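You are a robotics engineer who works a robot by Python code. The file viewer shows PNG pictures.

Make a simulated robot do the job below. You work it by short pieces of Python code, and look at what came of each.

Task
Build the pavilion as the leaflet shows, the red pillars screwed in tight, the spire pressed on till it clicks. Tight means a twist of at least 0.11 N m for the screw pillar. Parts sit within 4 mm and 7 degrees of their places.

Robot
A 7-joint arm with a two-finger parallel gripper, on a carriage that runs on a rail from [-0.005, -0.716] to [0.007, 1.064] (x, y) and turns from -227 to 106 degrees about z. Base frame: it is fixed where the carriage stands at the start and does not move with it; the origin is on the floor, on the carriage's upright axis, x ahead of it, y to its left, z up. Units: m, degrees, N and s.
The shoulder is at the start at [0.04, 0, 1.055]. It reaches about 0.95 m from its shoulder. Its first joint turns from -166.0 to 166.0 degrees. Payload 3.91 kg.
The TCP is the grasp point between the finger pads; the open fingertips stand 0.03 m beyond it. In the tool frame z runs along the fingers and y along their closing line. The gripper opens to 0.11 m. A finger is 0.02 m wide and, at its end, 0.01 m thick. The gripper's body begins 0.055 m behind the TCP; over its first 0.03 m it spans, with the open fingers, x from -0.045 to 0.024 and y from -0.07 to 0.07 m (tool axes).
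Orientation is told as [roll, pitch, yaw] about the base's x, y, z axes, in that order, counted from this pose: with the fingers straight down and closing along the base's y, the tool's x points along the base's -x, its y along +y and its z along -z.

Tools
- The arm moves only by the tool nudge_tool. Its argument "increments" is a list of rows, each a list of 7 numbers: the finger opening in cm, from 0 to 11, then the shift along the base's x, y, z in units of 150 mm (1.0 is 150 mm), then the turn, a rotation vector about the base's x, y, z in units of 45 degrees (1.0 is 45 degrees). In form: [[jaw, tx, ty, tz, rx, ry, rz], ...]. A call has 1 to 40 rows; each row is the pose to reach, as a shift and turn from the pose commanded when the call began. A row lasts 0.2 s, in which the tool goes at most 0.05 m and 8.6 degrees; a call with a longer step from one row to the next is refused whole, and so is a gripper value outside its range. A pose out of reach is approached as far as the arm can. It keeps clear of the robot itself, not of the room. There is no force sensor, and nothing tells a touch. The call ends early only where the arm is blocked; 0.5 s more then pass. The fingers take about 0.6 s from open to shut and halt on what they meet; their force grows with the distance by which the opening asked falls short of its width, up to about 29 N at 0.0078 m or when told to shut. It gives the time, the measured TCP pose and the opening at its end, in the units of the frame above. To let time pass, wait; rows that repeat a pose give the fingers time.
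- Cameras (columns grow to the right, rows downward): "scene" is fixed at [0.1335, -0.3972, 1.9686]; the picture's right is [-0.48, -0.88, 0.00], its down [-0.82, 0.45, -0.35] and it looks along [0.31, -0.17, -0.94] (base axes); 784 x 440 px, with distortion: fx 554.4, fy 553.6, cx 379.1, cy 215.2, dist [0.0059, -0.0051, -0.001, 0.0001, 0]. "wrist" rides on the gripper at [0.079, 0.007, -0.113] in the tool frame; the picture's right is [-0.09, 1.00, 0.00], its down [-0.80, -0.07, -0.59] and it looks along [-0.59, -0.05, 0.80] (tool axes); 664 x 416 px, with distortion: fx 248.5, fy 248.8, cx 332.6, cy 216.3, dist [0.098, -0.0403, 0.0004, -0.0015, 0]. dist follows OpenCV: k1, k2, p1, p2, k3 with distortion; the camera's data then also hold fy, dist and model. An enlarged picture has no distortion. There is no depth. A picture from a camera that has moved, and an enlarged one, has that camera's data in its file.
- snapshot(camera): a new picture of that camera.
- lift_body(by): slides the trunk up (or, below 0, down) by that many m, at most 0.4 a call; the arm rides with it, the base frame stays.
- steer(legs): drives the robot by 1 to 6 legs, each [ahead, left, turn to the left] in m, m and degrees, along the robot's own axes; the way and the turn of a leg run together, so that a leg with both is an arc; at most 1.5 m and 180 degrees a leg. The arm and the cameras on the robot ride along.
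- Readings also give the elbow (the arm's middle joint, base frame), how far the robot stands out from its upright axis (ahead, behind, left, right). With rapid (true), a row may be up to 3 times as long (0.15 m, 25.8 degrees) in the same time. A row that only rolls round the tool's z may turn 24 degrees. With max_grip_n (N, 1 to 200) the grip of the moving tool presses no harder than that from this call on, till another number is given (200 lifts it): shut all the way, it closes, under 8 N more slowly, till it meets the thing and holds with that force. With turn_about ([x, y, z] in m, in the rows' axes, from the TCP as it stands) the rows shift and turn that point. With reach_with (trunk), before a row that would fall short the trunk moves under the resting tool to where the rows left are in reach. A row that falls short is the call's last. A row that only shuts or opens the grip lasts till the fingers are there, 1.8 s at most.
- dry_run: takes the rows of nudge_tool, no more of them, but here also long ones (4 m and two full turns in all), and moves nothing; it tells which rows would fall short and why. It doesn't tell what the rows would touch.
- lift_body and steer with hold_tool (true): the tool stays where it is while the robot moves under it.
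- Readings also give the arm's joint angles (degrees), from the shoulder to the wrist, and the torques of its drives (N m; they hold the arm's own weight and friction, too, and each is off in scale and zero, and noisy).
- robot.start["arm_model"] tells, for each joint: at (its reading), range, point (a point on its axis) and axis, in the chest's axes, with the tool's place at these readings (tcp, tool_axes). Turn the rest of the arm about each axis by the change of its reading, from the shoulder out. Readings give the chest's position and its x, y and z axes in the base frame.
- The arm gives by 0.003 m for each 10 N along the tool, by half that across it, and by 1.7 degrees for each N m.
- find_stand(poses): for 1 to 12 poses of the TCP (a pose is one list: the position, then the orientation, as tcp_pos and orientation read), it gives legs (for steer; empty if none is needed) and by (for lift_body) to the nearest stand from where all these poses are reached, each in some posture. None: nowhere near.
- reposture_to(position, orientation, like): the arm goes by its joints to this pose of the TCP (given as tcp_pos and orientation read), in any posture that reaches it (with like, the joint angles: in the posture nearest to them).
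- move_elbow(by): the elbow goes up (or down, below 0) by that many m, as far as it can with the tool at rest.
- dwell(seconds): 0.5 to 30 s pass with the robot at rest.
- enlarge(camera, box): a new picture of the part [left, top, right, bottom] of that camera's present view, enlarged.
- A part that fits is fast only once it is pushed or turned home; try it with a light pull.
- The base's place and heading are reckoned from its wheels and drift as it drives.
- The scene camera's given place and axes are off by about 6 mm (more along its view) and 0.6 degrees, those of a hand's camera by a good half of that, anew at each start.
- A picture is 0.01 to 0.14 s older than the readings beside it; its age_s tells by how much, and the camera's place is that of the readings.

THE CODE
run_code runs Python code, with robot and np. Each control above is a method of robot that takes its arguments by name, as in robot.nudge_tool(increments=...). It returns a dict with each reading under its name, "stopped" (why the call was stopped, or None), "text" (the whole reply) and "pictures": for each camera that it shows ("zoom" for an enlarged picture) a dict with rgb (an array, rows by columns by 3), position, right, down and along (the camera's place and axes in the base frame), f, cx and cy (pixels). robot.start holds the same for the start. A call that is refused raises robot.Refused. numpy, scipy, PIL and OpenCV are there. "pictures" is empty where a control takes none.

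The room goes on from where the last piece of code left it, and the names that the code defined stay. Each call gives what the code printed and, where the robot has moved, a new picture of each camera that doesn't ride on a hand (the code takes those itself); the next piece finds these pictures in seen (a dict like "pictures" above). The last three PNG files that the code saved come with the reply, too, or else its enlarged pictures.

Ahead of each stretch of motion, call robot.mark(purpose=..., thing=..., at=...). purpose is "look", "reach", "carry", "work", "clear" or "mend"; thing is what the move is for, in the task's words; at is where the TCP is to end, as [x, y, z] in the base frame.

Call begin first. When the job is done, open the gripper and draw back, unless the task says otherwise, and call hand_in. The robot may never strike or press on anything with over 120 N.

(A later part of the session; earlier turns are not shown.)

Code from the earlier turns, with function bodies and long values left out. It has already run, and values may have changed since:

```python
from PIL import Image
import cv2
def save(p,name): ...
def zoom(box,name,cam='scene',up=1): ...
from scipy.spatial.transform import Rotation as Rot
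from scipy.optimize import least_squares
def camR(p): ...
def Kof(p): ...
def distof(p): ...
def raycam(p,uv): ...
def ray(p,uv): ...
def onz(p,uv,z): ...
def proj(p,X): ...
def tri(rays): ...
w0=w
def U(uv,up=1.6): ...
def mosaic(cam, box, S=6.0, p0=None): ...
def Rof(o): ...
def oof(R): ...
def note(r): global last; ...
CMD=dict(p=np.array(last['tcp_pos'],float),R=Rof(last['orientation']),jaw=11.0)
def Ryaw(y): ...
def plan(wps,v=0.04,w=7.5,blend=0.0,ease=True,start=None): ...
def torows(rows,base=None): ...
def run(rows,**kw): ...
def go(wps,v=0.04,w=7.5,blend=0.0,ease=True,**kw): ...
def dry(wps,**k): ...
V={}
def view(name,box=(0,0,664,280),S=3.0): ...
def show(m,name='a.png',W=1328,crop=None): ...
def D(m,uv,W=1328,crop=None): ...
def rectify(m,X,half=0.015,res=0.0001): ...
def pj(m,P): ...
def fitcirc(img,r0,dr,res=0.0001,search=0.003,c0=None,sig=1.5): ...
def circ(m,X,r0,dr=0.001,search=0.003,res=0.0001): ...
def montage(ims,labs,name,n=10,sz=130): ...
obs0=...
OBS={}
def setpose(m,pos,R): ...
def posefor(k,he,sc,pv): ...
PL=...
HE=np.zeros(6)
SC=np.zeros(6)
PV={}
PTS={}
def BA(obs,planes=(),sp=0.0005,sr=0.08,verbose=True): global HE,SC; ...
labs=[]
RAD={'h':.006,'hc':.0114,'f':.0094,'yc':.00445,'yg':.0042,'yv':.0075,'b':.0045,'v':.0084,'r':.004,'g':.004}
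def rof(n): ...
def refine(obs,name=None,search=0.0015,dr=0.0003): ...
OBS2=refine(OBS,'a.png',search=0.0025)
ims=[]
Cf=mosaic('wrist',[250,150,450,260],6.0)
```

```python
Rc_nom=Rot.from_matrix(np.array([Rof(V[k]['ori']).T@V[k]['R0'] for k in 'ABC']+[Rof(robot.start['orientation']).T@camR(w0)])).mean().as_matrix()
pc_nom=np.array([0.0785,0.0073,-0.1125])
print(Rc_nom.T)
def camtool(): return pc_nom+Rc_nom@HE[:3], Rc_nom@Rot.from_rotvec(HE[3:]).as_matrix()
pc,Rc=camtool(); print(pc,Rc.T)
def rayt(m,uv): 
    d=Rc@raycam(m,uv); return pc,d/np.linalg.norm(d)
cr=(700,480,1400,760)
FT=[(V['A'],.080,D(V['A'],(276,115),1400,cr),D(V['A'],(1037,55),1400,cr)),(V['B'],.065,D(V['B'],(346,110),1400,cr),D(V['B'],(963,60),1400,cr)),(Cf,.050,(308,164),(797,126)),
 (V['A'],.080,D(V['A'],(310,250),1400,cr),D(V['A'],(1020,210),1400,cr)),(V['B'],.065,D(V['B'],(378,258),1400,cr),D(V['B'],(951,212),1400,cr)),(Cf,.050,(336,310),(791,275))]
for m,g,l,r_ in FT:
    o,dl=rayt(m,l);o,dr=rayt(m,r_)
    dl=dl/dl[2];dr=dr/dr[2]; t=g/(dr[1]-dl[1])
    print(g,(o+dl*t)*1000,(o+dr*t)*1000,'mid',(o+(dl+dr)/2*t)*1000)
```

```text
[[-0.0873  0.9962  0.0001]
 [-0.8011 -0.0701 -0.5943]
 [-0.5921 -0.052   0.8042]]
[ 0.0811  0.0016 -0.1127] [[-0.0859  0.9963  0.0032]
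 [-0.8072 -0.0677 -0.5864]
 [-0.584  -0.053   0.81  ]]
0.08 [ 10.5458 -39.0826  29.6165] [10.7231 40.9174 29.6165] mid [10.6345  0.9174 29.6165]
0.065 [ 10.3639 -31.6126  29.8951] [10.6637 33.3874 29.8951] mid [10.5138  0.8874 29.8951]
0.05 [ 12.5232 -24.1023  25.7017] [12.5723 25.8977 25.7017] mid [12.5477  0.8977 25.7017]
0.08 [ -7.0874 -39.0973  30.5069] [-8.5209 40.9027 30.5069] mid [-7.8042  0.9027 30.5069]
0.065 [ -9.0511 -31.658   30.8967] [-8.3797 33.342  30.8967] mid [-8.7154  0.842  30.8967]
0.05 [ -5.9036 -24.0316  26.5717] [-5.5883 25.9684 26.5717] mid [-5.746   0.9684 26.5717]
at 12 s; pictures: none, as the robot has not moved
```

```python
FTR=[(g,raycam(m,l),raycam(m,r_)) for m,g,l,r_ in FT[:2]+FT[3:5]]
def finger_res(he):
    pc=pc_nom+Rc_nom@he[:3]; Rc=Rc_nom@Rot.from_rotvec(he[3:]).as_matrix(); M=[]
    for g,l,r_ in FTR:
        dl=Rc@l;dr=Rc@r_;dl/=dl[2];dr/=dr[2];t=g/(dr[1]-dl[1]);M.append(pc+(dl+dr)/2*t)
    M=np.array(M).mean(0); return (M-[0,0,.03])/[.0006,.0002,.0006]
import inspect
def BA(obs,planes=(),sp=0.0005,sr=0.08,verbose=True):
    global HE,SC,pc,Rc
    names=sorted({n for n,k in obs}); names=[n for n in names if sum(1 for a,b in obs if a==n)>1]
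    ks=sorted({k for n,k in obs if not k.startswith('S')})
    X0=np.array([PTS[n] if n in PTS else tri([ray(V[k],obs[a,k]) for a,k in obs if a==n])[0] for n in names])
    byv={k:[(names.index(n),obs[n,kk]) for n,kk in obs if kk==k and n in names] for k in {k for n,k in obs}}
    dep={k:((X0[[i for i,_ in l]]-V[k]['pos0'])@V[k]['R0'])[:,2:] for k,l in byv.items() if l}
    def un(x): return x[:6],x[6:12],{k:x[12+6*i:18+6*i] for i,k in enumerate(ks)},x[12+6*len(ks):].reshape(-1,3)
    def res(x,out=None):
        he,sc,pv,X=un(x); r=[he[:3]/.004,he[3:]/np.radians(.4),sc[:3]/.012,sc[3:]/np.radians(.8),finger_res(he)]
        for k in ks: r+= [pv[k][:3]/sp,pv[k][3:]/np.radians(sr)]
        for k,l in byv.items():
            if not l: continue
            p,R=posefor(k,he,sc,pv.get(k)); m=V[k]; Xc=(X[[i for i,_ in l]]-p)@R
            uv=np.array([u for _,u in l]); e=(Xc[:,:2]/Xc[:,2:]-(uv-[m['cx'],m['cy']])/m['f'])*dep[k]
            u=e.ravel()/.0001; r.append(u/(1+(u/2)**2)**.25)
            if out is not None: out[k]={names[i]:np.round(ee*1000,2).tolist() for (i,_),ee in zip(l,e)}
        for pl in planes:
            z=X[[names.index(n) for n in pl if n in names],2]
            if len(z)>1: r.append((z-z.mean())/.0002)
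        return np.concatenate(r)
    x0=np.concatenate([HE,SC]+[PV.get(k,np.zeros(6)) for k in ks]+[X0.ravel()])
    s=least_squares(res,x0,x_scale=1e-3)
    HE,SC,pv,X=un(s.x); PV.update(pv); PTS.update(dict(zip(names,X)))
    for k in V: setpose(V[k],*posefor(k,HE,SC,PV.get(k,np.zeros(6))))
    pc,Rc=camtool()
    out={}; res(s.x,out); cov=np.sqrt(np.diag(np.linalg.inv(s.jac.T@s.jac)))
    print('HE',HE[:3]*1000,np.degrees(HE[3:]),'sd',cov[:3]*1000,np.degrees(cov[3:6]),'fing',finger_res(HE)); print('SC',SC[:3]*1000,np.degrees(SC[3:]))
    for k in ks: print(k,np.round(pv[k][:3]*1000,2),np.round(np.degrees(pv[k][3:]),2))
    for k in out:
        e=np.array(list(out[k].values())); print(k,'rms',np.sqrt((e**2).mean()).round(2),{n:v for n,v in out[k].items() if np.hypot(*v)>.3} if verbose else '')
BA(OBS2,PL)
for n in ['h1','h2','h3','h4','hc','r1','r2','g1','v1','yc1']: print(n,PTS[n])
def side(m,X,z0,z1,half=0.02,res=0.00015,axis=(0,0,1.),grid=True):
    a=np.array(axis,float); X=np.array(X,float); base=X if axis!=(0,0,1.) else np.array([X[0],X[1],0])
    mid=base+a*(z0+z1)/2; s=np.cross(mid-m['position'],a); s/=np.linalg.norm(s)
    zs=np.arange(z1,z0,-res); ss=np.arange(-half,half,res)
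    P=base+zs[:,None,None]*a+ss[None,:,None]*s
    uv=pj(m,P.reshape(-1,3)).reshape(len(zs),len(ss),2).astype(np.float32)
    im=cv2.remap(m['rgb'],uv[...,0],uv[...,1],cv2.INTER_CUBIC)
    if grid:
        for z in np.arange(np.ceil(z0*100),z1*100)/100:
            y=int((z1-z)/res); cv2.line(im,(0,y),(14,y),(255,255,255),1); cv2.putText(im,f'{z*1000:.0f}',(0,y-2),cv2.FONT_HERSHEY_SIMPLEX,.35,(255,255,255),1)
            for x in np.arange(-np.floor(half*200),np.floor(half*200)+1)/200: cv2.circle(im,(int((x+half)/res),y),1,(0,255,255) if abs(x)>1e-6 else (255,255,255),-1)
    return im
ims=[side(V['A'],PTS['r2'],.85,.995),side(V['A'],PTS['r1'],.85,.995),side(V['C'],PTS['r2'],.85,.995),side(V['A'],PTS['g4'],.85,.995),side(V['C'],PTS['v2'],.85,.995)]
Image.fromarray(np.hstack(ims)).save('a.png')
```

```text
HE [-7.0228 -0.8666 -1.1437] [ 0.5432  0.0715 -0.4051] sd [0.3557 0.577  0.5684] [0.0591 0.1143 0.1393] fing [0.8284 0.2934 0.0183]
SC [-2.2056 -4.2214 -0.5987] [ 0.2808  0.5052 -0.4651]
A [ 0.1  0.2 -0.7] [-0.01  0.03  0.04]
B [-0.28 -0.32  0.77] [ 0.03  0.   -0.  ]
C [ 0.19  0.13 -0.07] [-0.03 -0.04 -0.01]
B rms 0.03 {}
S rms 0.02 {}
A rms 0.01 {}
C rms 0.02 {}
h1 [ 0.5654 -0.3433  0.8872]
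h2 [ 0.5786 -0.2283  0.8872]
h3 [ 0.4636 -0.2151  0.8872]
h4 [ 0.4504 -0.3301  0.8872]
hc [ 0.5145 -0.2792  0.8872]
r1 [ 0.51   -0.5508  0.9849]
r2 [ 0.4541 -0.5508  0.9849]
g1 [ 0.51   -0.6107  0.943 ]
v1 [ 0.3833 -0.6776  0.9061]
yc1 [ 0.5091 -0.7804  0.8861]
at 12 s; pictures: a.png
```

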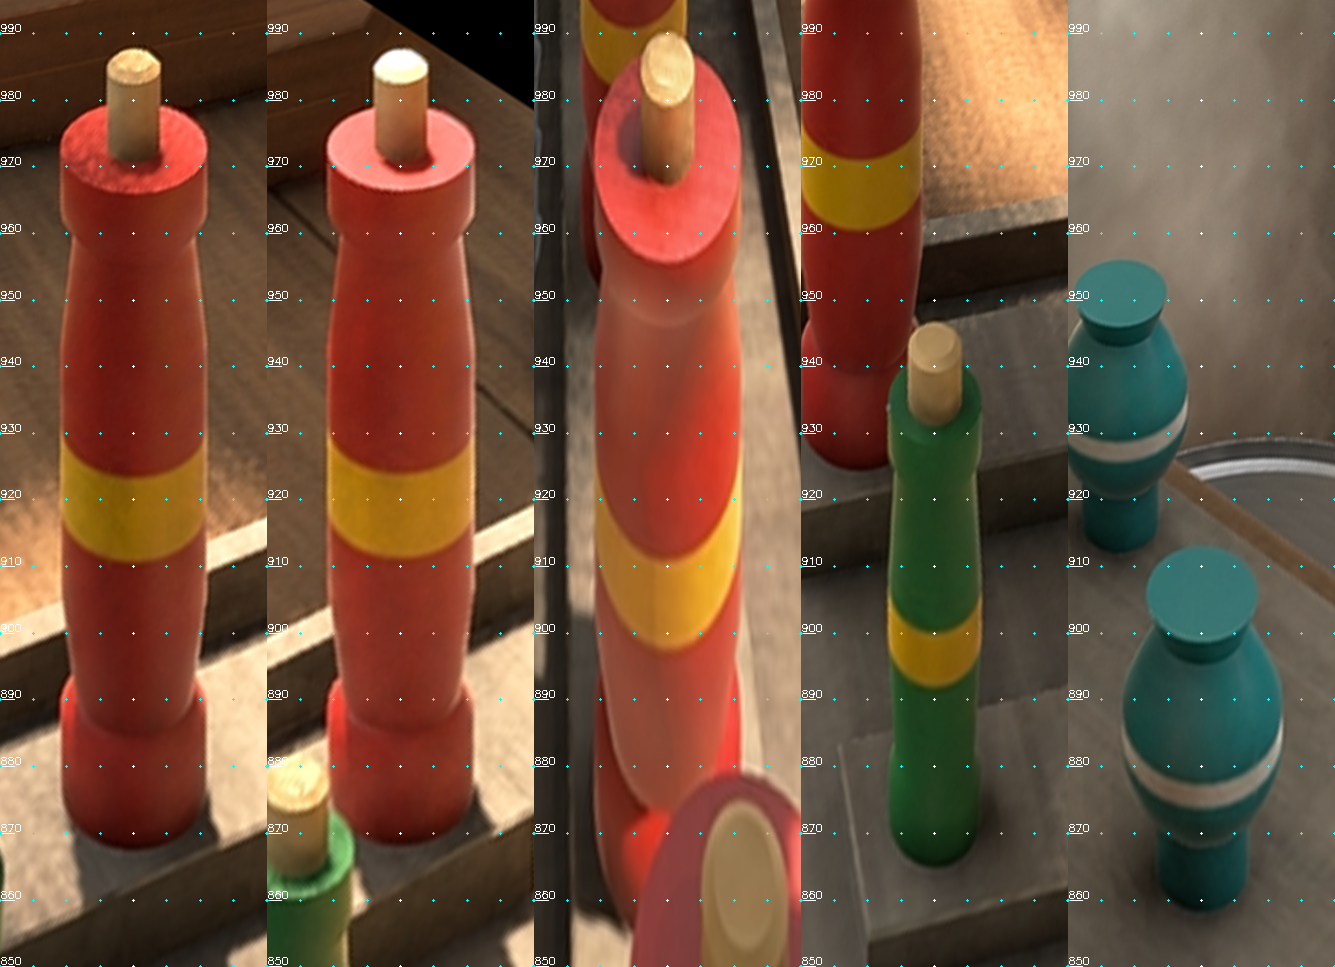

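```python
def frame_of(ax):
    a=np.array(ax,float); a/=np.linalg.norm(a); t=np.array([1.,0,0]) if abs(a[0])<.9 else np.array([0,1.,0])
    u=t-a*(a@t); u/=np.linalg.norm(u); return np.array([u,np.cross(a,u),a]).T
def grad_of(m):
    if '_f' not in m:
        f=np.log(m['rgb'].astype(np.float32)+25); m['_f']=cv2.GaussianBlur(f,(0,0),0.9); m['_ok']=cv2.erode((m['rgb'].max(-1)>0).astype(np.uint8),np.ones((15,15),np.uint8))
    return m['_f']
def tool_block(m,P):
    # True where the gripper hides world points P from the wrist camera
    if 'gap' not in m: return np.zeros(len(P),bool)
    Xt=((P-m['position'])@camR(m))@Rc.T; g=m['gap']/2
    t=np.linspace(0.02,0.985,160)[:,None,None]; Q=pc+t*Xt
    x,y,z=Q[...,0],np.abs(Q[...,1]),Q[...,2]
    body=(z<-.054)&(z>-.085)&(x<.0265)&(x>-.045)&(y<.075)
    fin=(z<.031)&(z>-.056)&(np.abs(x)<.0115+np.clip(.012-z,0,1)*.06)&(y>g+.0003)&(y<g+np.where(z>.008,.0115,.019))
    return (body|fin).any(0)
def samples(M,O,F,m):
    c=F.T@(m['position']-O); rho=np.hypot(c[0],c[1]); phi=np.arctan2(c[1],c[0]); out=[]
    for i,(h,r) in enumerate(M['rings']):
        th=np.linspace(0,2*np.pi,max(24,int(r*5000)),endpoint=False)
        for t in th: out.append((0,i,t,0))
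    for i,(h0,h1,r0,r1) in enumerate(M.get('sil',[])):
        for s in np.linspace(0,1,max(3,int(abs(h1-h0)*1000))):
            h=h0+s*(h1-h0); r=r0+s*(r1-r0); k=(r+(r1-r0)/(h1-h0)*(c[2]-h))/rho
            if abs(k)<.97:
                for sg in (1,-1): out.append((1,i,phi+sg*np.arccos(k),s))
    return np.array(out)
def spts(M,S,eps=0):
    rg=np.array(M['rings']).reshape(-1,2); sl=np.array(M.get('sil',[])).reshape(-1,4); k=S[:,0]==0; i=S[:,1].astype(int)
    h=np.zeros(len(S)); r=h.copy(); th=S[:,2].copy()
    h[k],r[k]=rg[i[k]].T; th[k]+=eps
    if (~k).any():
        s=S[~k,3]+eps; q=sl[i[~k]]; h[~k]=q[:,0]+s*(q[:,1]-q[:,0]); r[~k]=q[:,2]+s*(q[:,3]-q[:,2])
    return np.stack([r*np.cos(th),r*np.sin(th),h],-1)
def selfvis(M,L,c):
    if 'prof' not in M: return np.ones(len(L),bool)
    pr=np.array(M['prof']); d=c-L; d/=np.linalg.norm(d,axis=1)[:,None]
    Q=L+np.linspace(.0008,.12,200)[:,None,None]*d
    rr=np.interp(Q[...,2],pr[:,0],pr[:,1],left=-1,right=-1)
    return ~(np.hypot(Q[...,0],Q[...,1])<rr-.00025).any(0)
def edges(m,uv,nr,L):
    f=grad_of(m); t=np.arange(-L,L+.01,.5); tn=np.stack([-nr[:,1],nr[:,0]],-1); acc=0
    for o in (-1.5,0,1.5):
        q=(uv[:,None]+t[None,:,None]*nr[:,None]+o*tn[:,None]).astype(np.float32)
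        acc=acc+cv2.remap(f,q[...,0],q[...,1],cv2.INTER_CUBIC,borderMode=cv2.BORDER_REPLICATE)/3
    g=np.linalg.norm(np.gradient(acc,axis=1),axis=-1)*2; gw=g*np.exp(-.5*(t/L)**2); k=gw.argmax(1); ar=np.arange(len(uv)); kk=np.clip(k,1,len(t)-2)
    a,b,c=g[ar,kk-1],g[ar,kk],g[ar,kk+1]; off=np.clip(.5*(a-c)/np.minimum(a-2*b+c,-1e-9),-1,1)*.5
    H,W=f.shape[:2]; ins=(uv[:,0]>4)&(uv[:,0]<W-5)&(uv[:,1]>4)&(uv[:,1]<H-5)
    ok=ins&(m['_ok'][np.clip(uv[:,1].astype(int),0,H-1),np.clip(uv[:,0].astype(int),0,W-1)]>0)
    return t[kk]+off,np.clip(b/.06,0,1)*(k==kk)*ok*(b>.012)
def fitpart(M,views,O,ax=(0,0,1),sO=(.003,.003,.003),st=2.0,fit_rings=False,Ls=(.002,.001,.0006,.0004),name=None,hide=None,quiet=False):
    M=dict(M); O=np.array(O,float); ax=np.array(ax,float); ax/=np.linalg.norm(ax); O0=O.copy(); F0=frame_of(ax); rg0=np.array(M['rings'],float); x=np.zeros(5+(rg0.size if fit_rings else 0))
    def un(x):
        Mm=dict(M); 
        if fit_rings: Mm['rings']=rg0+x[5:].reshape(-1,2)
        return Mm,O0+x[:3],Rot.from_rotvec(F0@[x[3],x[4],0]).as_matrix()@F0
    for Lm in Ls:
        Mm,O,F=un(x); dat=[]
        for m in views:
            S=samples(Mm,O,F,m); Lp=spts(Mm,S); P=O+Lp@F.T
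            vis=selfvis(Mm,Lp,F.T@(m['position']-O))&~tool_block(m,P)
            if hide is not None: vis&=~hide(m,P)
            S=S[vis];P=P[vis]
            if len(S)<3: continue
            uv=pj(m,P); tg=pj(m,O+spts(Mm,S,.01)@F.T)-uv; tg/=np.linalg.norm(tg,axis=1)[:,None]+1e-12; nr=np.stack([tg[:,1],-tg[:,0]],-1)
            mpp=((P-m['position'])@np.array(m['along'])).mean()/m['f']
            d,wg=edges(m,uv,nr,max(2.5,Lm/mpp)); dat.append((m,S,uv+d[:,None]*nr,nr,wg))
        def res(x):
            Mm,O,F=un(x); r=[x[:3]/np.array(sO),x[3:5]/np.radians(st),x[5:]/.002]
            for m,S,e,nr,wg in dat:
                u=((pj(m,O+spts(Mm,S)@F.T)-e)*nr).sum(1)/.5; sc=2 if Lm<.001 else 4; r.append(wg*u/np.sqrt(1+(u/sc)**2)*.5)
            return np.concatenate(r)
        s=least_squares(res,x,x_scale=1e-3); x=s.x
    Mm,O,F=un(x); sd=np.sqrt(np.diag(np.linalg.inv(s.jac.T@s.jac)))
    if not quiet: print('O',O*1000,'ax(deg)',np.round(np.degrees(F[:,2]),2),'sd',np.round(sd[:3]*1000,2),np.round(np.degrees(sd[3:5]),2))
    if fit_rings: print(np.round(Mm['rings']*1000,2).tolist())
    if name:
        ims=[]
        for m,S,e,nr,wg in dat:
            uv=pj(m,O+spts(Mm,S)@F.T); c=(uv.min(0)+uv.max(0))/2; hs=(uv.max(0)-uv.min(0)).max()/2+20; n=min(700,1400//len(dat)); k=n/(2*hs)
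            im=cv2.warpAffine(m['rgb'],np.array([[k,0,n/2-k*c[0]],[0,k,n/2-k*c[1]]]),(n,n),flags=cv2.INTER_CUBIC)
            for p,w_ in zip((uv-c)*k+n/2,wg): cv2.circle(im,(int(round(p[0])),int(round(p[1]))),1,(0,255,0) if w_>.3 else (0,160,255),-1)
            ims.append(im)
        Image.fromarray(np.hstack(ims)).save(name)
    return O,F[:,2],Mm
mm=lambda a:(np.array(a,float)/1000).tolist()
# origin: centre of cap top
RED=dict(prof=mm([(-96,11),(-84,11),(-81,9),(-60,11),(-30,11),(-12,9),(-9,11),(0,11),(0.01,4),(12,4),(13,3)]),rings=mm([(0,11),(-40.5,11),(-53,11),(-96,11),(12.3,4)]),sil=mm([(-60,-32,11,11),(-95,-86,11,11),(-8,-1,11,11),(1,11,4,4)]))
O,a,Mm=fitpart(RED,[V['A'],V['C'],V['S']],[.4541,-.5508,.9726],sO=(.003,.003,.0001),fit_rings=True,name='a.png')
O,a,Mm=fitpart(RED,[V['A'],V['C'],V['S'],V['B']],[.510,-.5508,.9726],sO=(.003,.003,.0001),fit_rings=True,name='b.png')
```

```text
O [ 454.148  -550.7768  972.6007] ax(deg) [-0.01  0.03 57.3 ] sd [0.04 0.03 0.1 ] [0.04 0.05]
[[0.51, 10.99], [-41.04, 10.88], [-53.3, 10.94], [-95.32, 10.94], [12.22, 4.0]]
O [ 510.0423 -550.7485  972.5987] ax(deg) [ 0.    0.06 57.3 ] sd [0.03 0.03 0.1 ] [0.03 0.04]
[[0.33, 10.94], [-41.33, 10.84], [-53.58, 10.86], [-95.34, 10.92], [12.21, 4.01]]
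at 12 s; pictures: a.png, b.png
```

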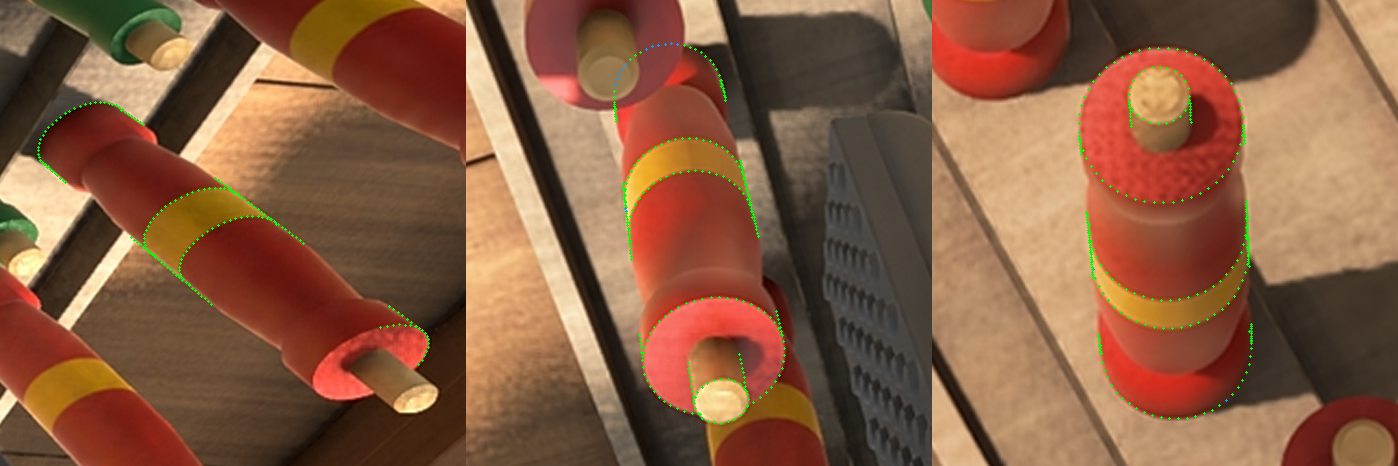

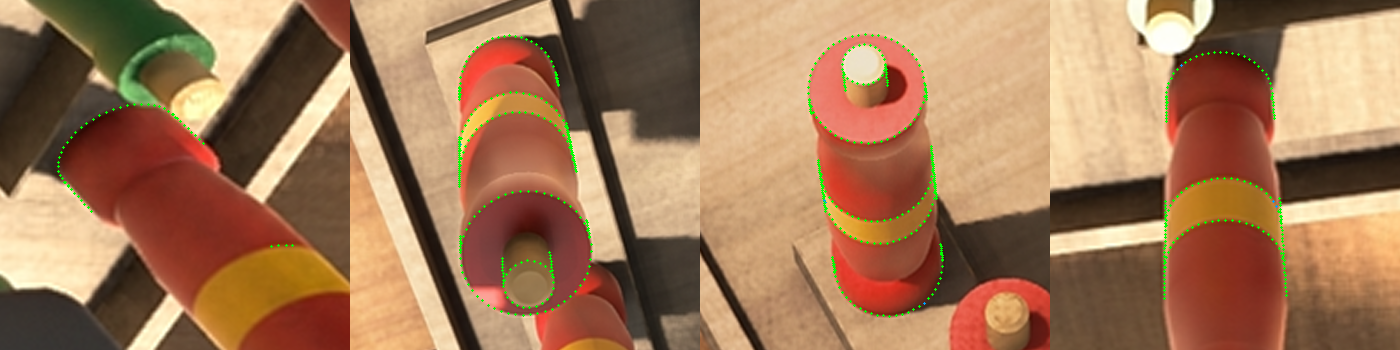

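```python
RED=dict(prof=mm([(-95.7,11),(-84,11),(-81,9),(-60,11),(-30,11),(-12,9),(-9,11),(0,11),(0.01,4),(12,4),(13,3)]),rings=mm([(0,10.97),(-41.6,10.87),(-53.9,10.9),(-95.75,10.93),(11.8,4)]),sil=mm([(-60,-32,10.95,10.95),(-95,-86,10.95,10.95),(-8,-1,10.97,10.97),(1,11,4,4)]))
def wview(name=None,box=(0,0,664,280),S=3.0):
    m=mosaic('wrist',list(box),S); m['tcp']=np.array(last['tcp_pos']); m['ori']=np.array(last['orientation']); m['q']=np.array(last['joint angles']); m['gap']=last['finger_gap']; m['cmd']=dict(CMD)
    m['pos0']=np.array(m['position']); m['R0']=camR(m)
    setpose(m,m['pos0']+m['R0']@HE[:3],m['R0']@Rot.from_rotvec(HE[3:]).as_matrix())
    if name: V[name]=m
    return m
def sview(box,S=6.0):
    m=mosaic('scene',list(box),S); setpose(m,V['S']['position'],camR(V['S'])); return m
def sbox(X,hw=65,hh=36):
    u=pj(V['S'],np.array(X))[0]; c=((u[0]-V['S']['cx'])/6+379.1,(u[1]-V['S']['cy'])/6+215.2); return [c[0]-hw,c[1]-hh,c[0]+hw,c[1]+hh]
def toolpose(m):
    R=camR(m)@Rc.T; return m['position']-R@pc,R
def intool(m,O,a):
    p,R=toolpose(m); return R.T@(O-p),R.T@a
robot.mark(purpose='reach',thing='red pillar',at=[0.510,-0.5507,0.955])
go([([0.510,-0.5507,1.02],Ryaw(170),4.4),([0.510,-0.5507,0.955],None,4.0)],v=0.03,blend=1)
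m=wview(box=(220,90,440,265),S=6)
O,a,_=fitpart(RED,[m],[.510,-.5507,.973],sO=(.002,.002,.001),st=.3,name='a.png')
print('in tool',*[x*1000 for x in intool(m,O,a)]); p,R=toolpose(m); print(p,oof(R))
```

```text
t 14.0 p [0.5095, -0.5515, 0.9533] o [-0.3, -0.1, 169.8] gap 0.0404 stop None
  q [32.6, 30.0, 40.5, 110.3, -25.1, 48.9, -149.2] tau [-0.82, -18.35, 5.83, -6.48, -0.02, 0.02, -0.23]
  err mm [-0.5 -0.8 -1.7] deg [ 0.31  0.05 -0.2 ]
O [ 508.8986 -550.373   972.2499] ax(deg) [-0.12 -0.07 57.3 ] sd [0.08 0.02 0.11] [0.02 0.04]
in tool [  0.9757   0.3164 -19.0398] [  -5.2128   -4.0607 -999.9782]
[ 0.5079 -0.5498  0.9532] [ -0.3264  -0.1983 169.8423]
at 14 s; pictures: scene, a.png
```

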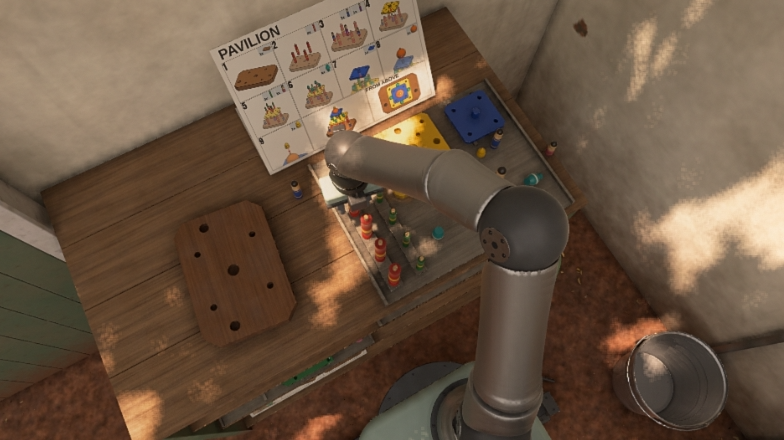

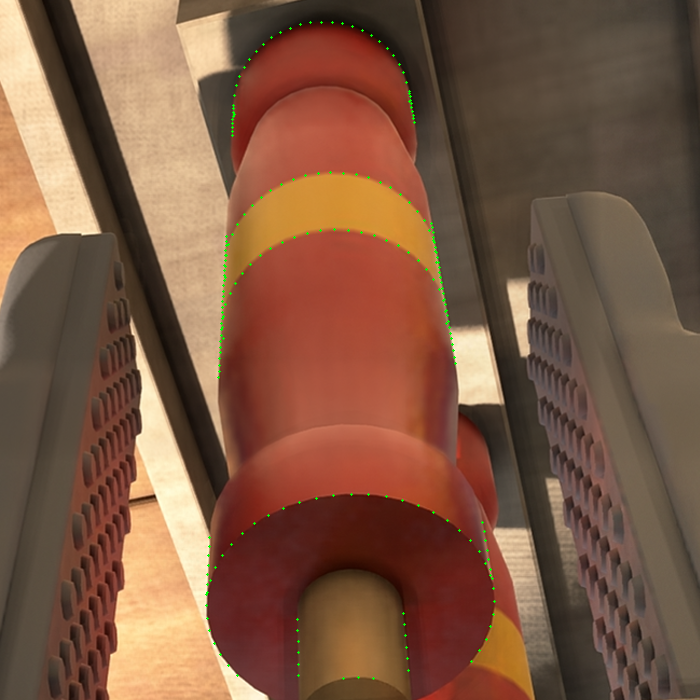

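```python
def trim(dt,dR=None):
    # shift by dt given in the tool frame
    p=CMD['p']+CMD['R']@np.array(dt,float); R=CMD['R'] if dR is None else CMD['R']@Rot.from_rotvec(dR).as_matrix()
    return p,R
p,R=trim([.0011,.0004,0],[-0.004,0.004,0])
# check sign of tilt trim: part axis in the new tool frame
print((R.T@CMD['R'])@intool(m,O,a)[1])
r=run([(p,R,3.2),(p,R,0.0),(p,R,0.0)],max_grip_n=12)
m=wview(box=(220,90,440,265),S=6)
O,a,_=fitpart(RED,[m],O,sO=(.002,.002,.001),st=1,name='a.png')
print('in tool',*[x*1000 for x in intool(m,O,a)]); p,R=toolpose(m); print(p,oof(R))
```

```text
[-0.0012 -0.0001 -1.    ]
t 15.7 p [0.5114, -0.5513, 0.9537] o [0.2, 0.1, 169.9] gap 0.0217 stop None
  q [32.2, 30.0, 40.2, 110.2, -25.6, 49.0, -148.7] tau [-1.0, -18.16, 5.6, -6.57, -0.07, 0.0, -0.23]
  err mm [ 0.4 -0.  -1.3] deg [ 0.05  0.12 -0.1 ]
O [ 509.5218 -551.8253  972.6771] ax(deg) [-0.13  0.22 57.3 ] sd [0.11 0.02 0.17] [0.02 0.05]
in tool [ -0.2242   0.1268 -19.1009] [  -0.4574    1.7224 -999.9984]
[ 0.5098 -0.5518  0.9536] [  0.2978   0.1368 169.8064]
at 16 s; pictures: scene, a.png
```

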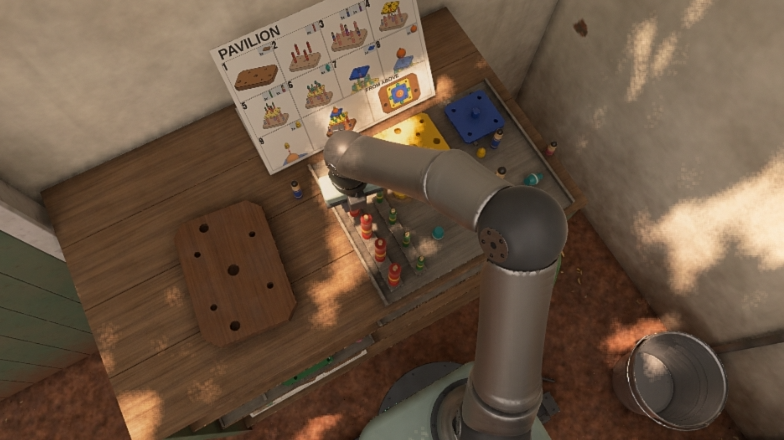

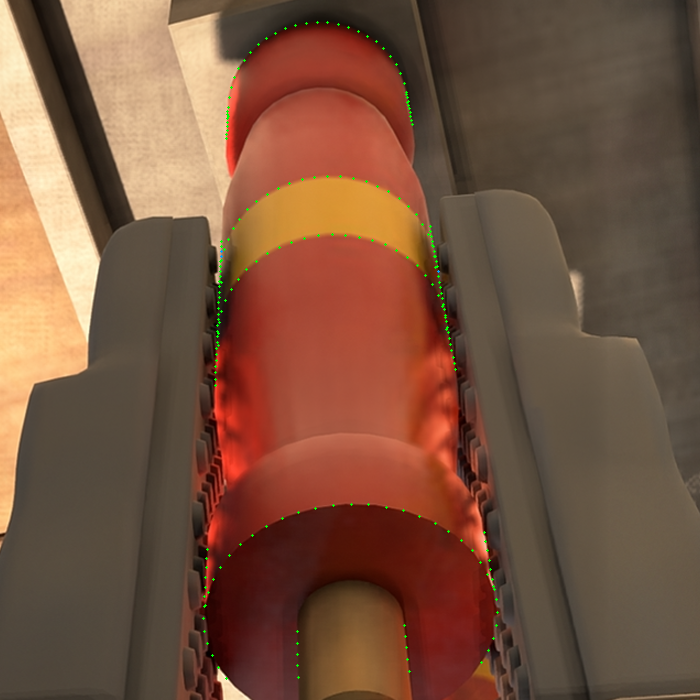

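```python
robot.mark(purpose='carry',thing='red pillar',at=[0.5786,-0.2283,0.978])
p=CMD['p'].copy()
wps=[(p+[0,0,.025],None,0,0.02),(p+[0.003,0.015,.06],Ryaw(172),0),([0.5786,-0.2283,1.015],Ryaw(200),0),([0.5786,-0.2283,0.995],None,0,0.025)]
dry(wps,blend=0.8)
go(wps,blend=0.8)
m=wview('D'); show(m,'b.png')
mh=wview(box=(220,70,440,265),S=6)
O,a,_=fitpart(RED,[mh],toolpose(mh)[0]+[0,0,.0191],sO=(.002,.002,.001),st=1,name='a.png')
print('in tool',*[x*1000 for x in intool(mh,O,a)]); p,R=toolpose(mh); print(p,oof(R))
```

```text
13 rows; every row is in reach
t 18.7 p [0.5779, -0.2296, 0.995] o [-0.2, 0.0, -160.1] gap 0.0217 stop None
  q [-6.1, 49.5, 44.8, 71.8, -34.1, 71.8, -149.5] tau [-0.82, -25.94, 8.47, -6.65, 0.02, -0.06, -0.23]
  err mm [-0.7 -1.3 -0. ] deg [ 0.19  0.07 -0.1 ]
O [ 577.6933 -228.703  1012.2351] ax(deg) [ 0.04 -0.27 57.3 ] sd [0.09 0.04 0.14] [0.02 0.04]
in tool [ -0.4189   0.1293 -18.8115] [  -1.0558    1.7664 -999.9979]
[ 0.578  -0.2284  0.9934] [  -0.1618   -0.0022 -160.0024]
at 19 s; pictures: scene, b.png, a.png
```

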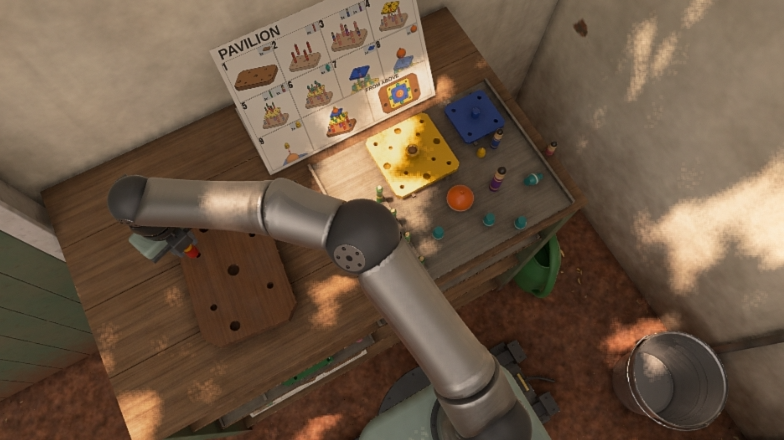

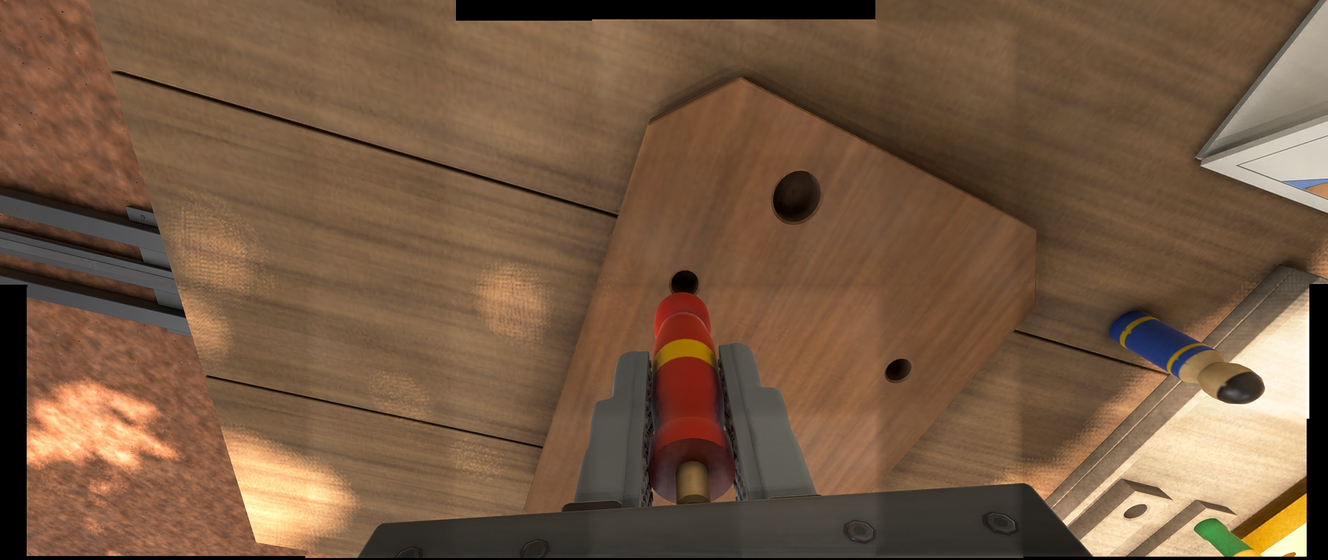

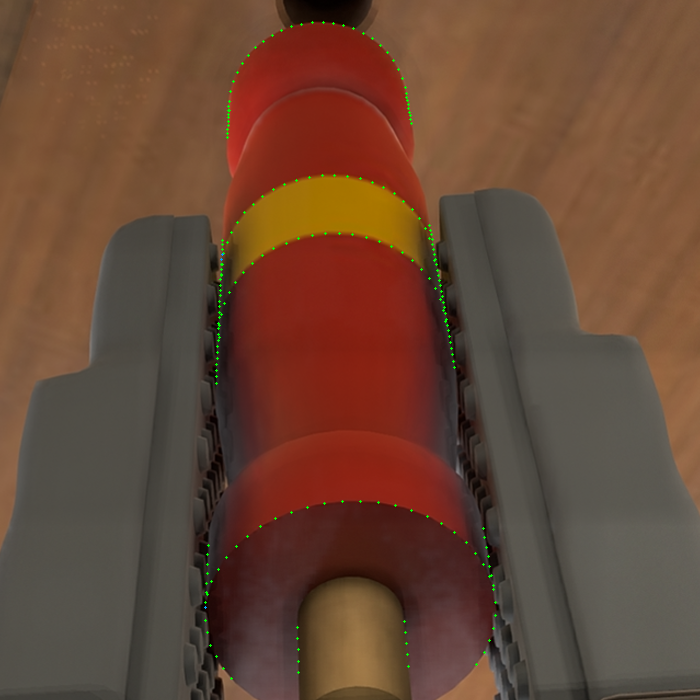

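```python
new={(n,'D'):pj(V['D'],PTS[n])[0] for n in ['h1','h2','f1']}
OBS2.update(refine(new,'c.png',search=0.003))
BA(OBS2,PL)
for n in ['h1','h2','h3','h4','hc','r1','r2','g1','v1','yc1']: print(n,PTS[n])
setpose(mh,V['D']['position'],camR(V['D']))
ms=sview(sbox([0.5786,-0.2283,.93]))
O,a,_=fitpart(RED,[mh],toolpose(mh)[0]+[0,0,.0191],sO=(.002,.002,.001),st=1); print('foot',O-a*.0957)
O,a,_=fitpart(RED,[mh,ms],O,sO=(.002,.002,.001),st=1,name='a.png',hide=lambda m,P:(P[:,2]>.968)&('gap' not in m)); print('foot',O-a*.0957)
show(ms,'b.png')
```

```text
HE [-6.6002 -1.471  -1.5449] [ 0.5182 -0.1344 -0.1408] sd [0.2731 0.5218 0.5457] [0.0572 0.0691 0.0868] fing [1.8747 0.2141 0.0185]
SC [-0.9193 -2.2318  0.196 ] [ 0.2797  0.4906 -0.7903]
A [-0.23  0.37 -0.73] [-0.01  0.05  0.05]
B [-0.07 -0.29  0.7 ] [ 0.03 -0.01  0.  ]
C [ 0.75 -0.12 -0.12] [-0.06 -0.07 -0.01]
D [-0.44  0.05  0.15] [-0.    0.05 -0.04]
B rms 0.03 {}
A rms 0.02 {}
C rms 0.02 {}
S rms 0.02 {}
D rms 0.01 {}
h1 [ 0.5678 -0.3438  0.8867]
h2 [ 0.5817 -0.2287  0.8867]
h3 [ 0.4666 -0.2148  0.8867]
h4 [ 0.4527 -0.3299  0.8866]
hc [ 0.5172 -0.2793  0.8866]
r1 [ 0.5112 -0.5512  0.9845]
r2 [ 0.4552 -0.5509  0.9845]
g1 [ 0.5109 -0.6111  0.9426]
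v1 [ 0.3836 -0.6775  0.9056]
yc1 [ 0.509  -0.7811  0.8856]
O [ 577.7765 -228.3755 1012.4676] ax(deg) [ 0.11 -0.26 57.3 ] sd [0.09 0.03 0.13] [0.02 0.04]
foot [ 0.5776 -0.2279  0.9168]
O [ 577.7433 -228.3887 1012.4149] ax(deg) [ 0.11 -0.28 57.29] sd [0.06 0.02 0.08] [0.02 0.03]
foot [ 0.5776 -0.2279  0.9167]
at 19 s; pictures: c.png, a.png, b.png
```

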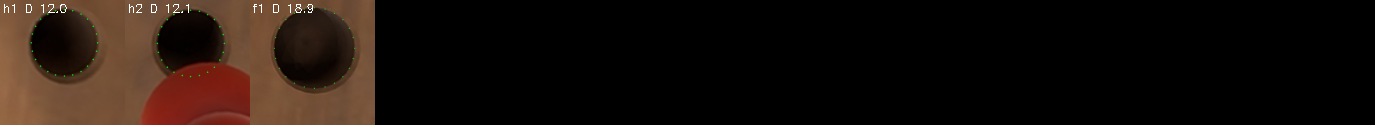

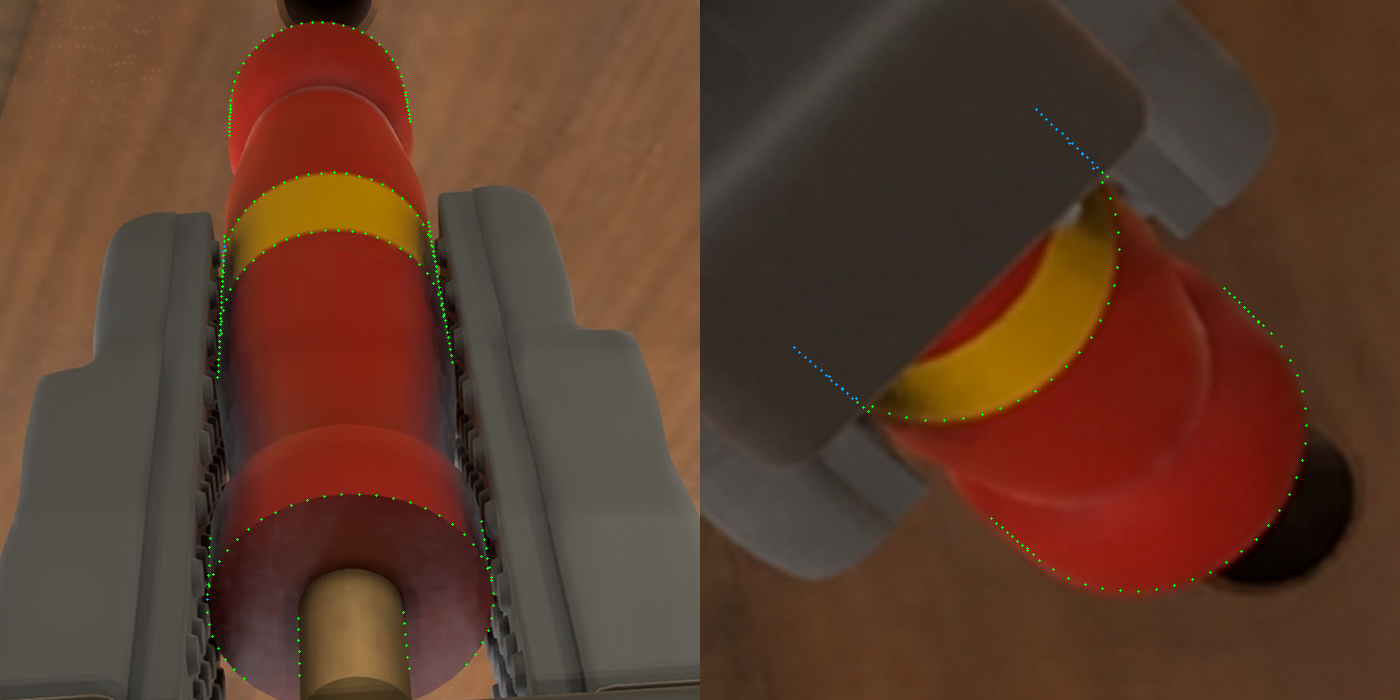

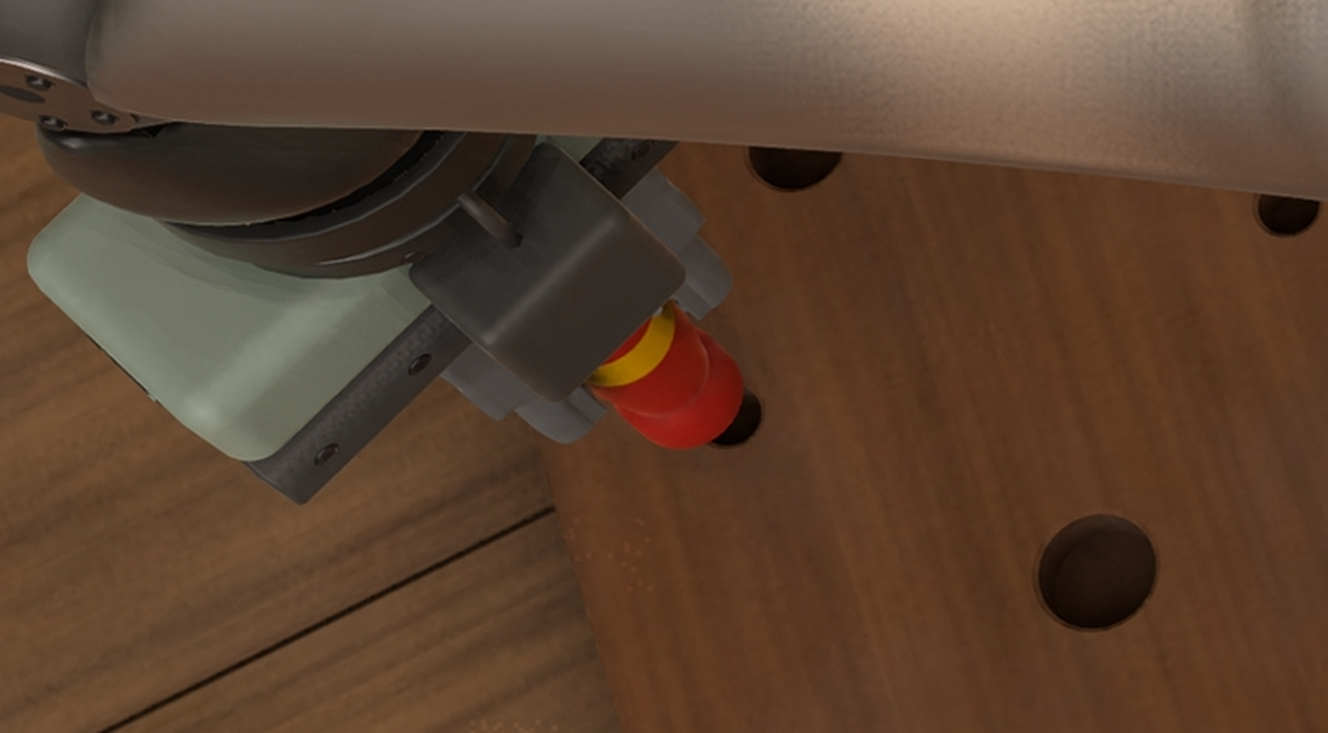

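```python
def locate(m,names,sp=.0015,sr=.2,search=.003,name=None,pts=None,verbose=True):
    pts=pts or PTS
    p0,R0_=np.array(m['position']),camR(m); ims=[];labs=[]
    for it in range(2):
        ob=[];ims=[];labs=[]
        for n in names:
            X=pts[n]; uv=pj(m,X)[0]; H,W=m['rgb'].shape[:2]; r=rof(n)
            ring=X+r*np.array([[1,0,0],[-1,0,0],[0,1,0],[0,-1,0]]); uu=pj(m,ring)
            if (X-m['position'])@np.array(m['along'])<.03 or (uu<5).any() or (uu>[W-5,H-5]).any() or tool_block(m,ring).any() or (m['rgb'][uu[:,1].astype(int),uu[:,0].astype(int)].max(-1)==0).any(): continue
            Y,rr,vis=circ(m,X,r,dr=.0003,search=search if it==0 else .0008); ob.append((X,raycam(m,pj(m,Y)[0]),n)); ims.append(vis); labs.append(f'{n} {rr*2000:.1f}')
        if not ob: print('no landmarks'); return
        def res(x,raw=False):
            p=p0+x[:3]; R=Rot.from_rotvec(x[3:]).as_matrix()@R0_; e=[]
            for X,d,n in ob:
                c=(X-p)@R; e.append((c[:2]/c[2]-d[:2])*np.linalg.norm(X-p0))
            e=np.array(e)
            if raw: return e
            u=e.ravel()/.00007
            return np.concatenate([x[:3]/sp,x[3:]/np.radians(sr),u/np.sqrt(1+(u/3)**2)**.75])
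        x=least_squares(res,np.zeros(6),x_scale=1e-3).x
        setpose(m,p0+x[:3],Rot.from_rotvec(x[3:]).as_matrix()@R0_)
    if verbose: print('locate d',np.round(x[:3]*1000,2),np.round(np.degrees(x[3:]),2),{n:round(float(np.hypot(*e))*1000,2) for (_,_,n),e in zip(ob,res(x,True))})
    if name: montage(ims,labs,name,n=11,sz=125)
def shift(d,v=0.02,jaw=None,R=None,**kw): return go([(CMD['p']+np.array(d,float),R,jaw)],v=v,**kw)
def redfit(hole,free,O0=None,scene=True,name='a.png',st=1.0):
    m=wview(box=(110,20,550,275),S=4); locate(m,free)
    p,R=toolpose(m); O0=p+R@INH if O0 is None else O0
    vs=[m]+([sview(sbox(PTS[hole]+[0,0,.03]))] if scene else [])
    O,a,_=fitpart(RED,vs,O0,sO=(.002,.002,.002),st=st,name=name,hide=lambda m,P:(P[:,2]>O0[2]-.045)&('gap' not in m))
    print('foot-hole mm',np.round((O-a*.09575-PTS[hole])*1000,2),'in tool',*[np.round(x*1000,2) for x in intool(m,O,a)],'tool',p,np.round(oof(R),2))
    return m,O,a
INH=np.array([-.0004,.0001,-.0188])
R=Rot.from_rotvec(np.radians([-0.2,-0.1,0])).as_matrix()@CMD['R']
shift([.0038,-.0004,-.0135],R=R,v=.008)
m,O,a=redfit('h2',['h1','f1','hc','h4','h3'])
```

```text
t 19.5 p [0.5811, -0.2306, 0.9797] o [0.3, 0.1, -160.1] gap 0.0217 stop None
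  q [-6.5, 50.6, 44.0, 71.9, -34.9, 70.6, -149.2] tau [-1.13, -26.55, 7.94, -7.07, -0.16, -0.06, -0.18]
  err mm [-1.3 -1.9 -1.8] deg [-0.05 -0.1  -0.1 ]
locate d [ 0.11  1.03 -0.48] [ 0.08 -0.02 -0.  ] {'h1': 0.0, 'f1': 0.0}
O [ 581.3116 -228.3821  998.9414] ax(deg) [-0.21 -0.06 57.3 ] sd [0.06 0.03 0.08] [0.03 0.05]
foot-hole mm [-0.03  0.43 16.54] in tool [  0.25   0.07 -18.79] [   -0.68     1.67 -1000.  ] tool [ 0.5811 -0.2284  0.9801] [   0.11    0.18 -160.1 ]
at 20 s; pictures: scene, a.png
```

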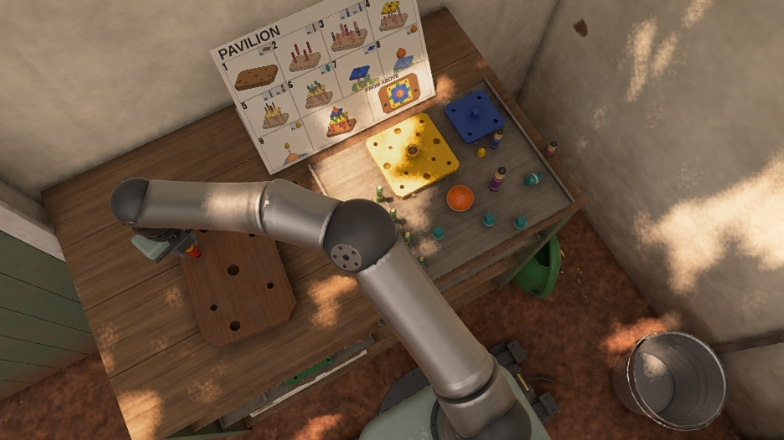

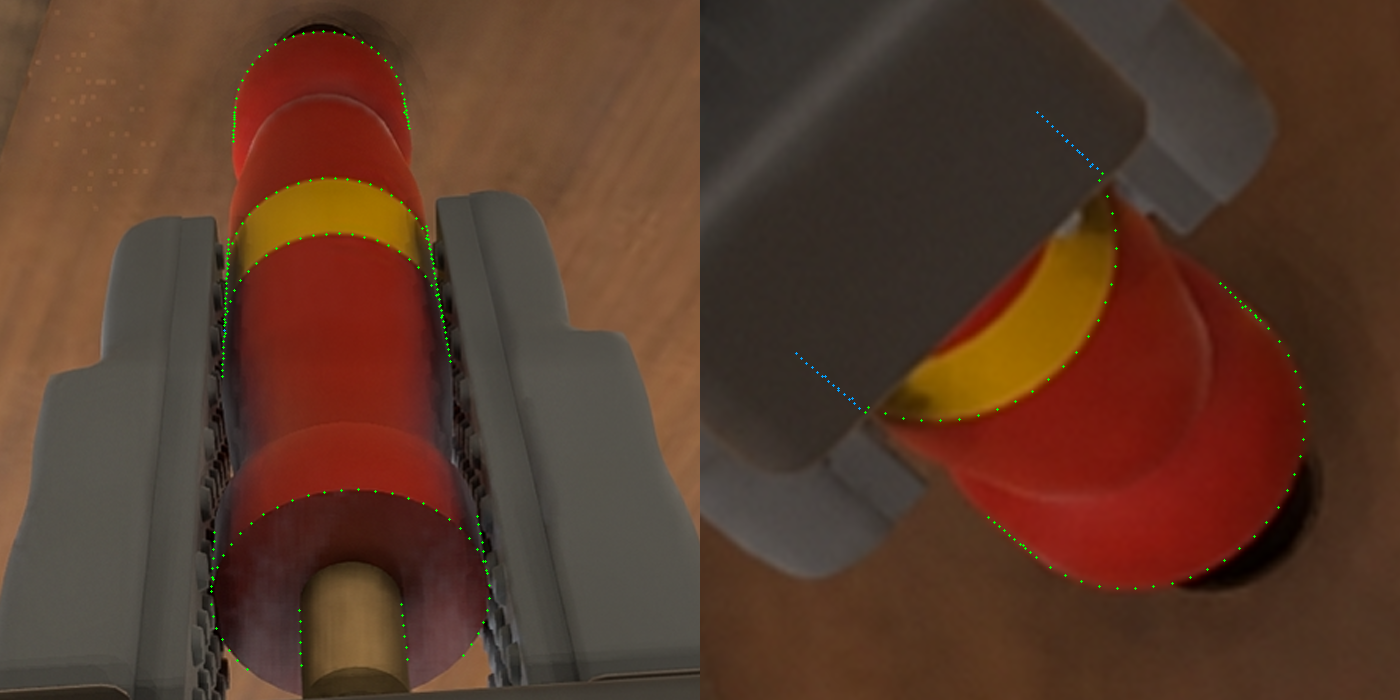

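```python
robot.mark(purpose='work',thing='red pillar',at=[0.5817,-0.2287,0.964])
shift([0,-.0003,-.0095],v=.004)
m,O,a=redfit('h2',['h1','f1','hc','h4','h3'])
```

```text
t 20.5 p [0.5831, -0.2306, 0.9753] o [0.0, 0.2, -160.0] gap 0.0217 stop None
  q [-6.5, 51.1, 43.8, 72.0, -35.1, 69.9, -149.2] tau [0.14, -21.46, 5.89, -5.91, -0.4, -0.14, -0.29]
  err mm [ 0.7 -1.6  3.3] deg [ 0.27 -0.09  0.  ]
locate d [ 0.26 -0.25  0.24] [-0.03 -0.01  0.03] {'h1': 0.0, 'f1': 0.0}
O [ 582.1576 -228.7616  992.9174] ax(deg) [ 0.16 -0.05 57.3 ] sd [0.06 0.03 0.09] [0.03 0.05]
foot-hole mm [ 0.2   0.04 10.51] in tool [  0.52   0.08 -19.2 ] [   5.16    2.   -999.98] tool [ 0.5817 -0.2289  0.9737] [   0.02    0.16 -160.08]
at 21 s; pictures: scene, a.png
```

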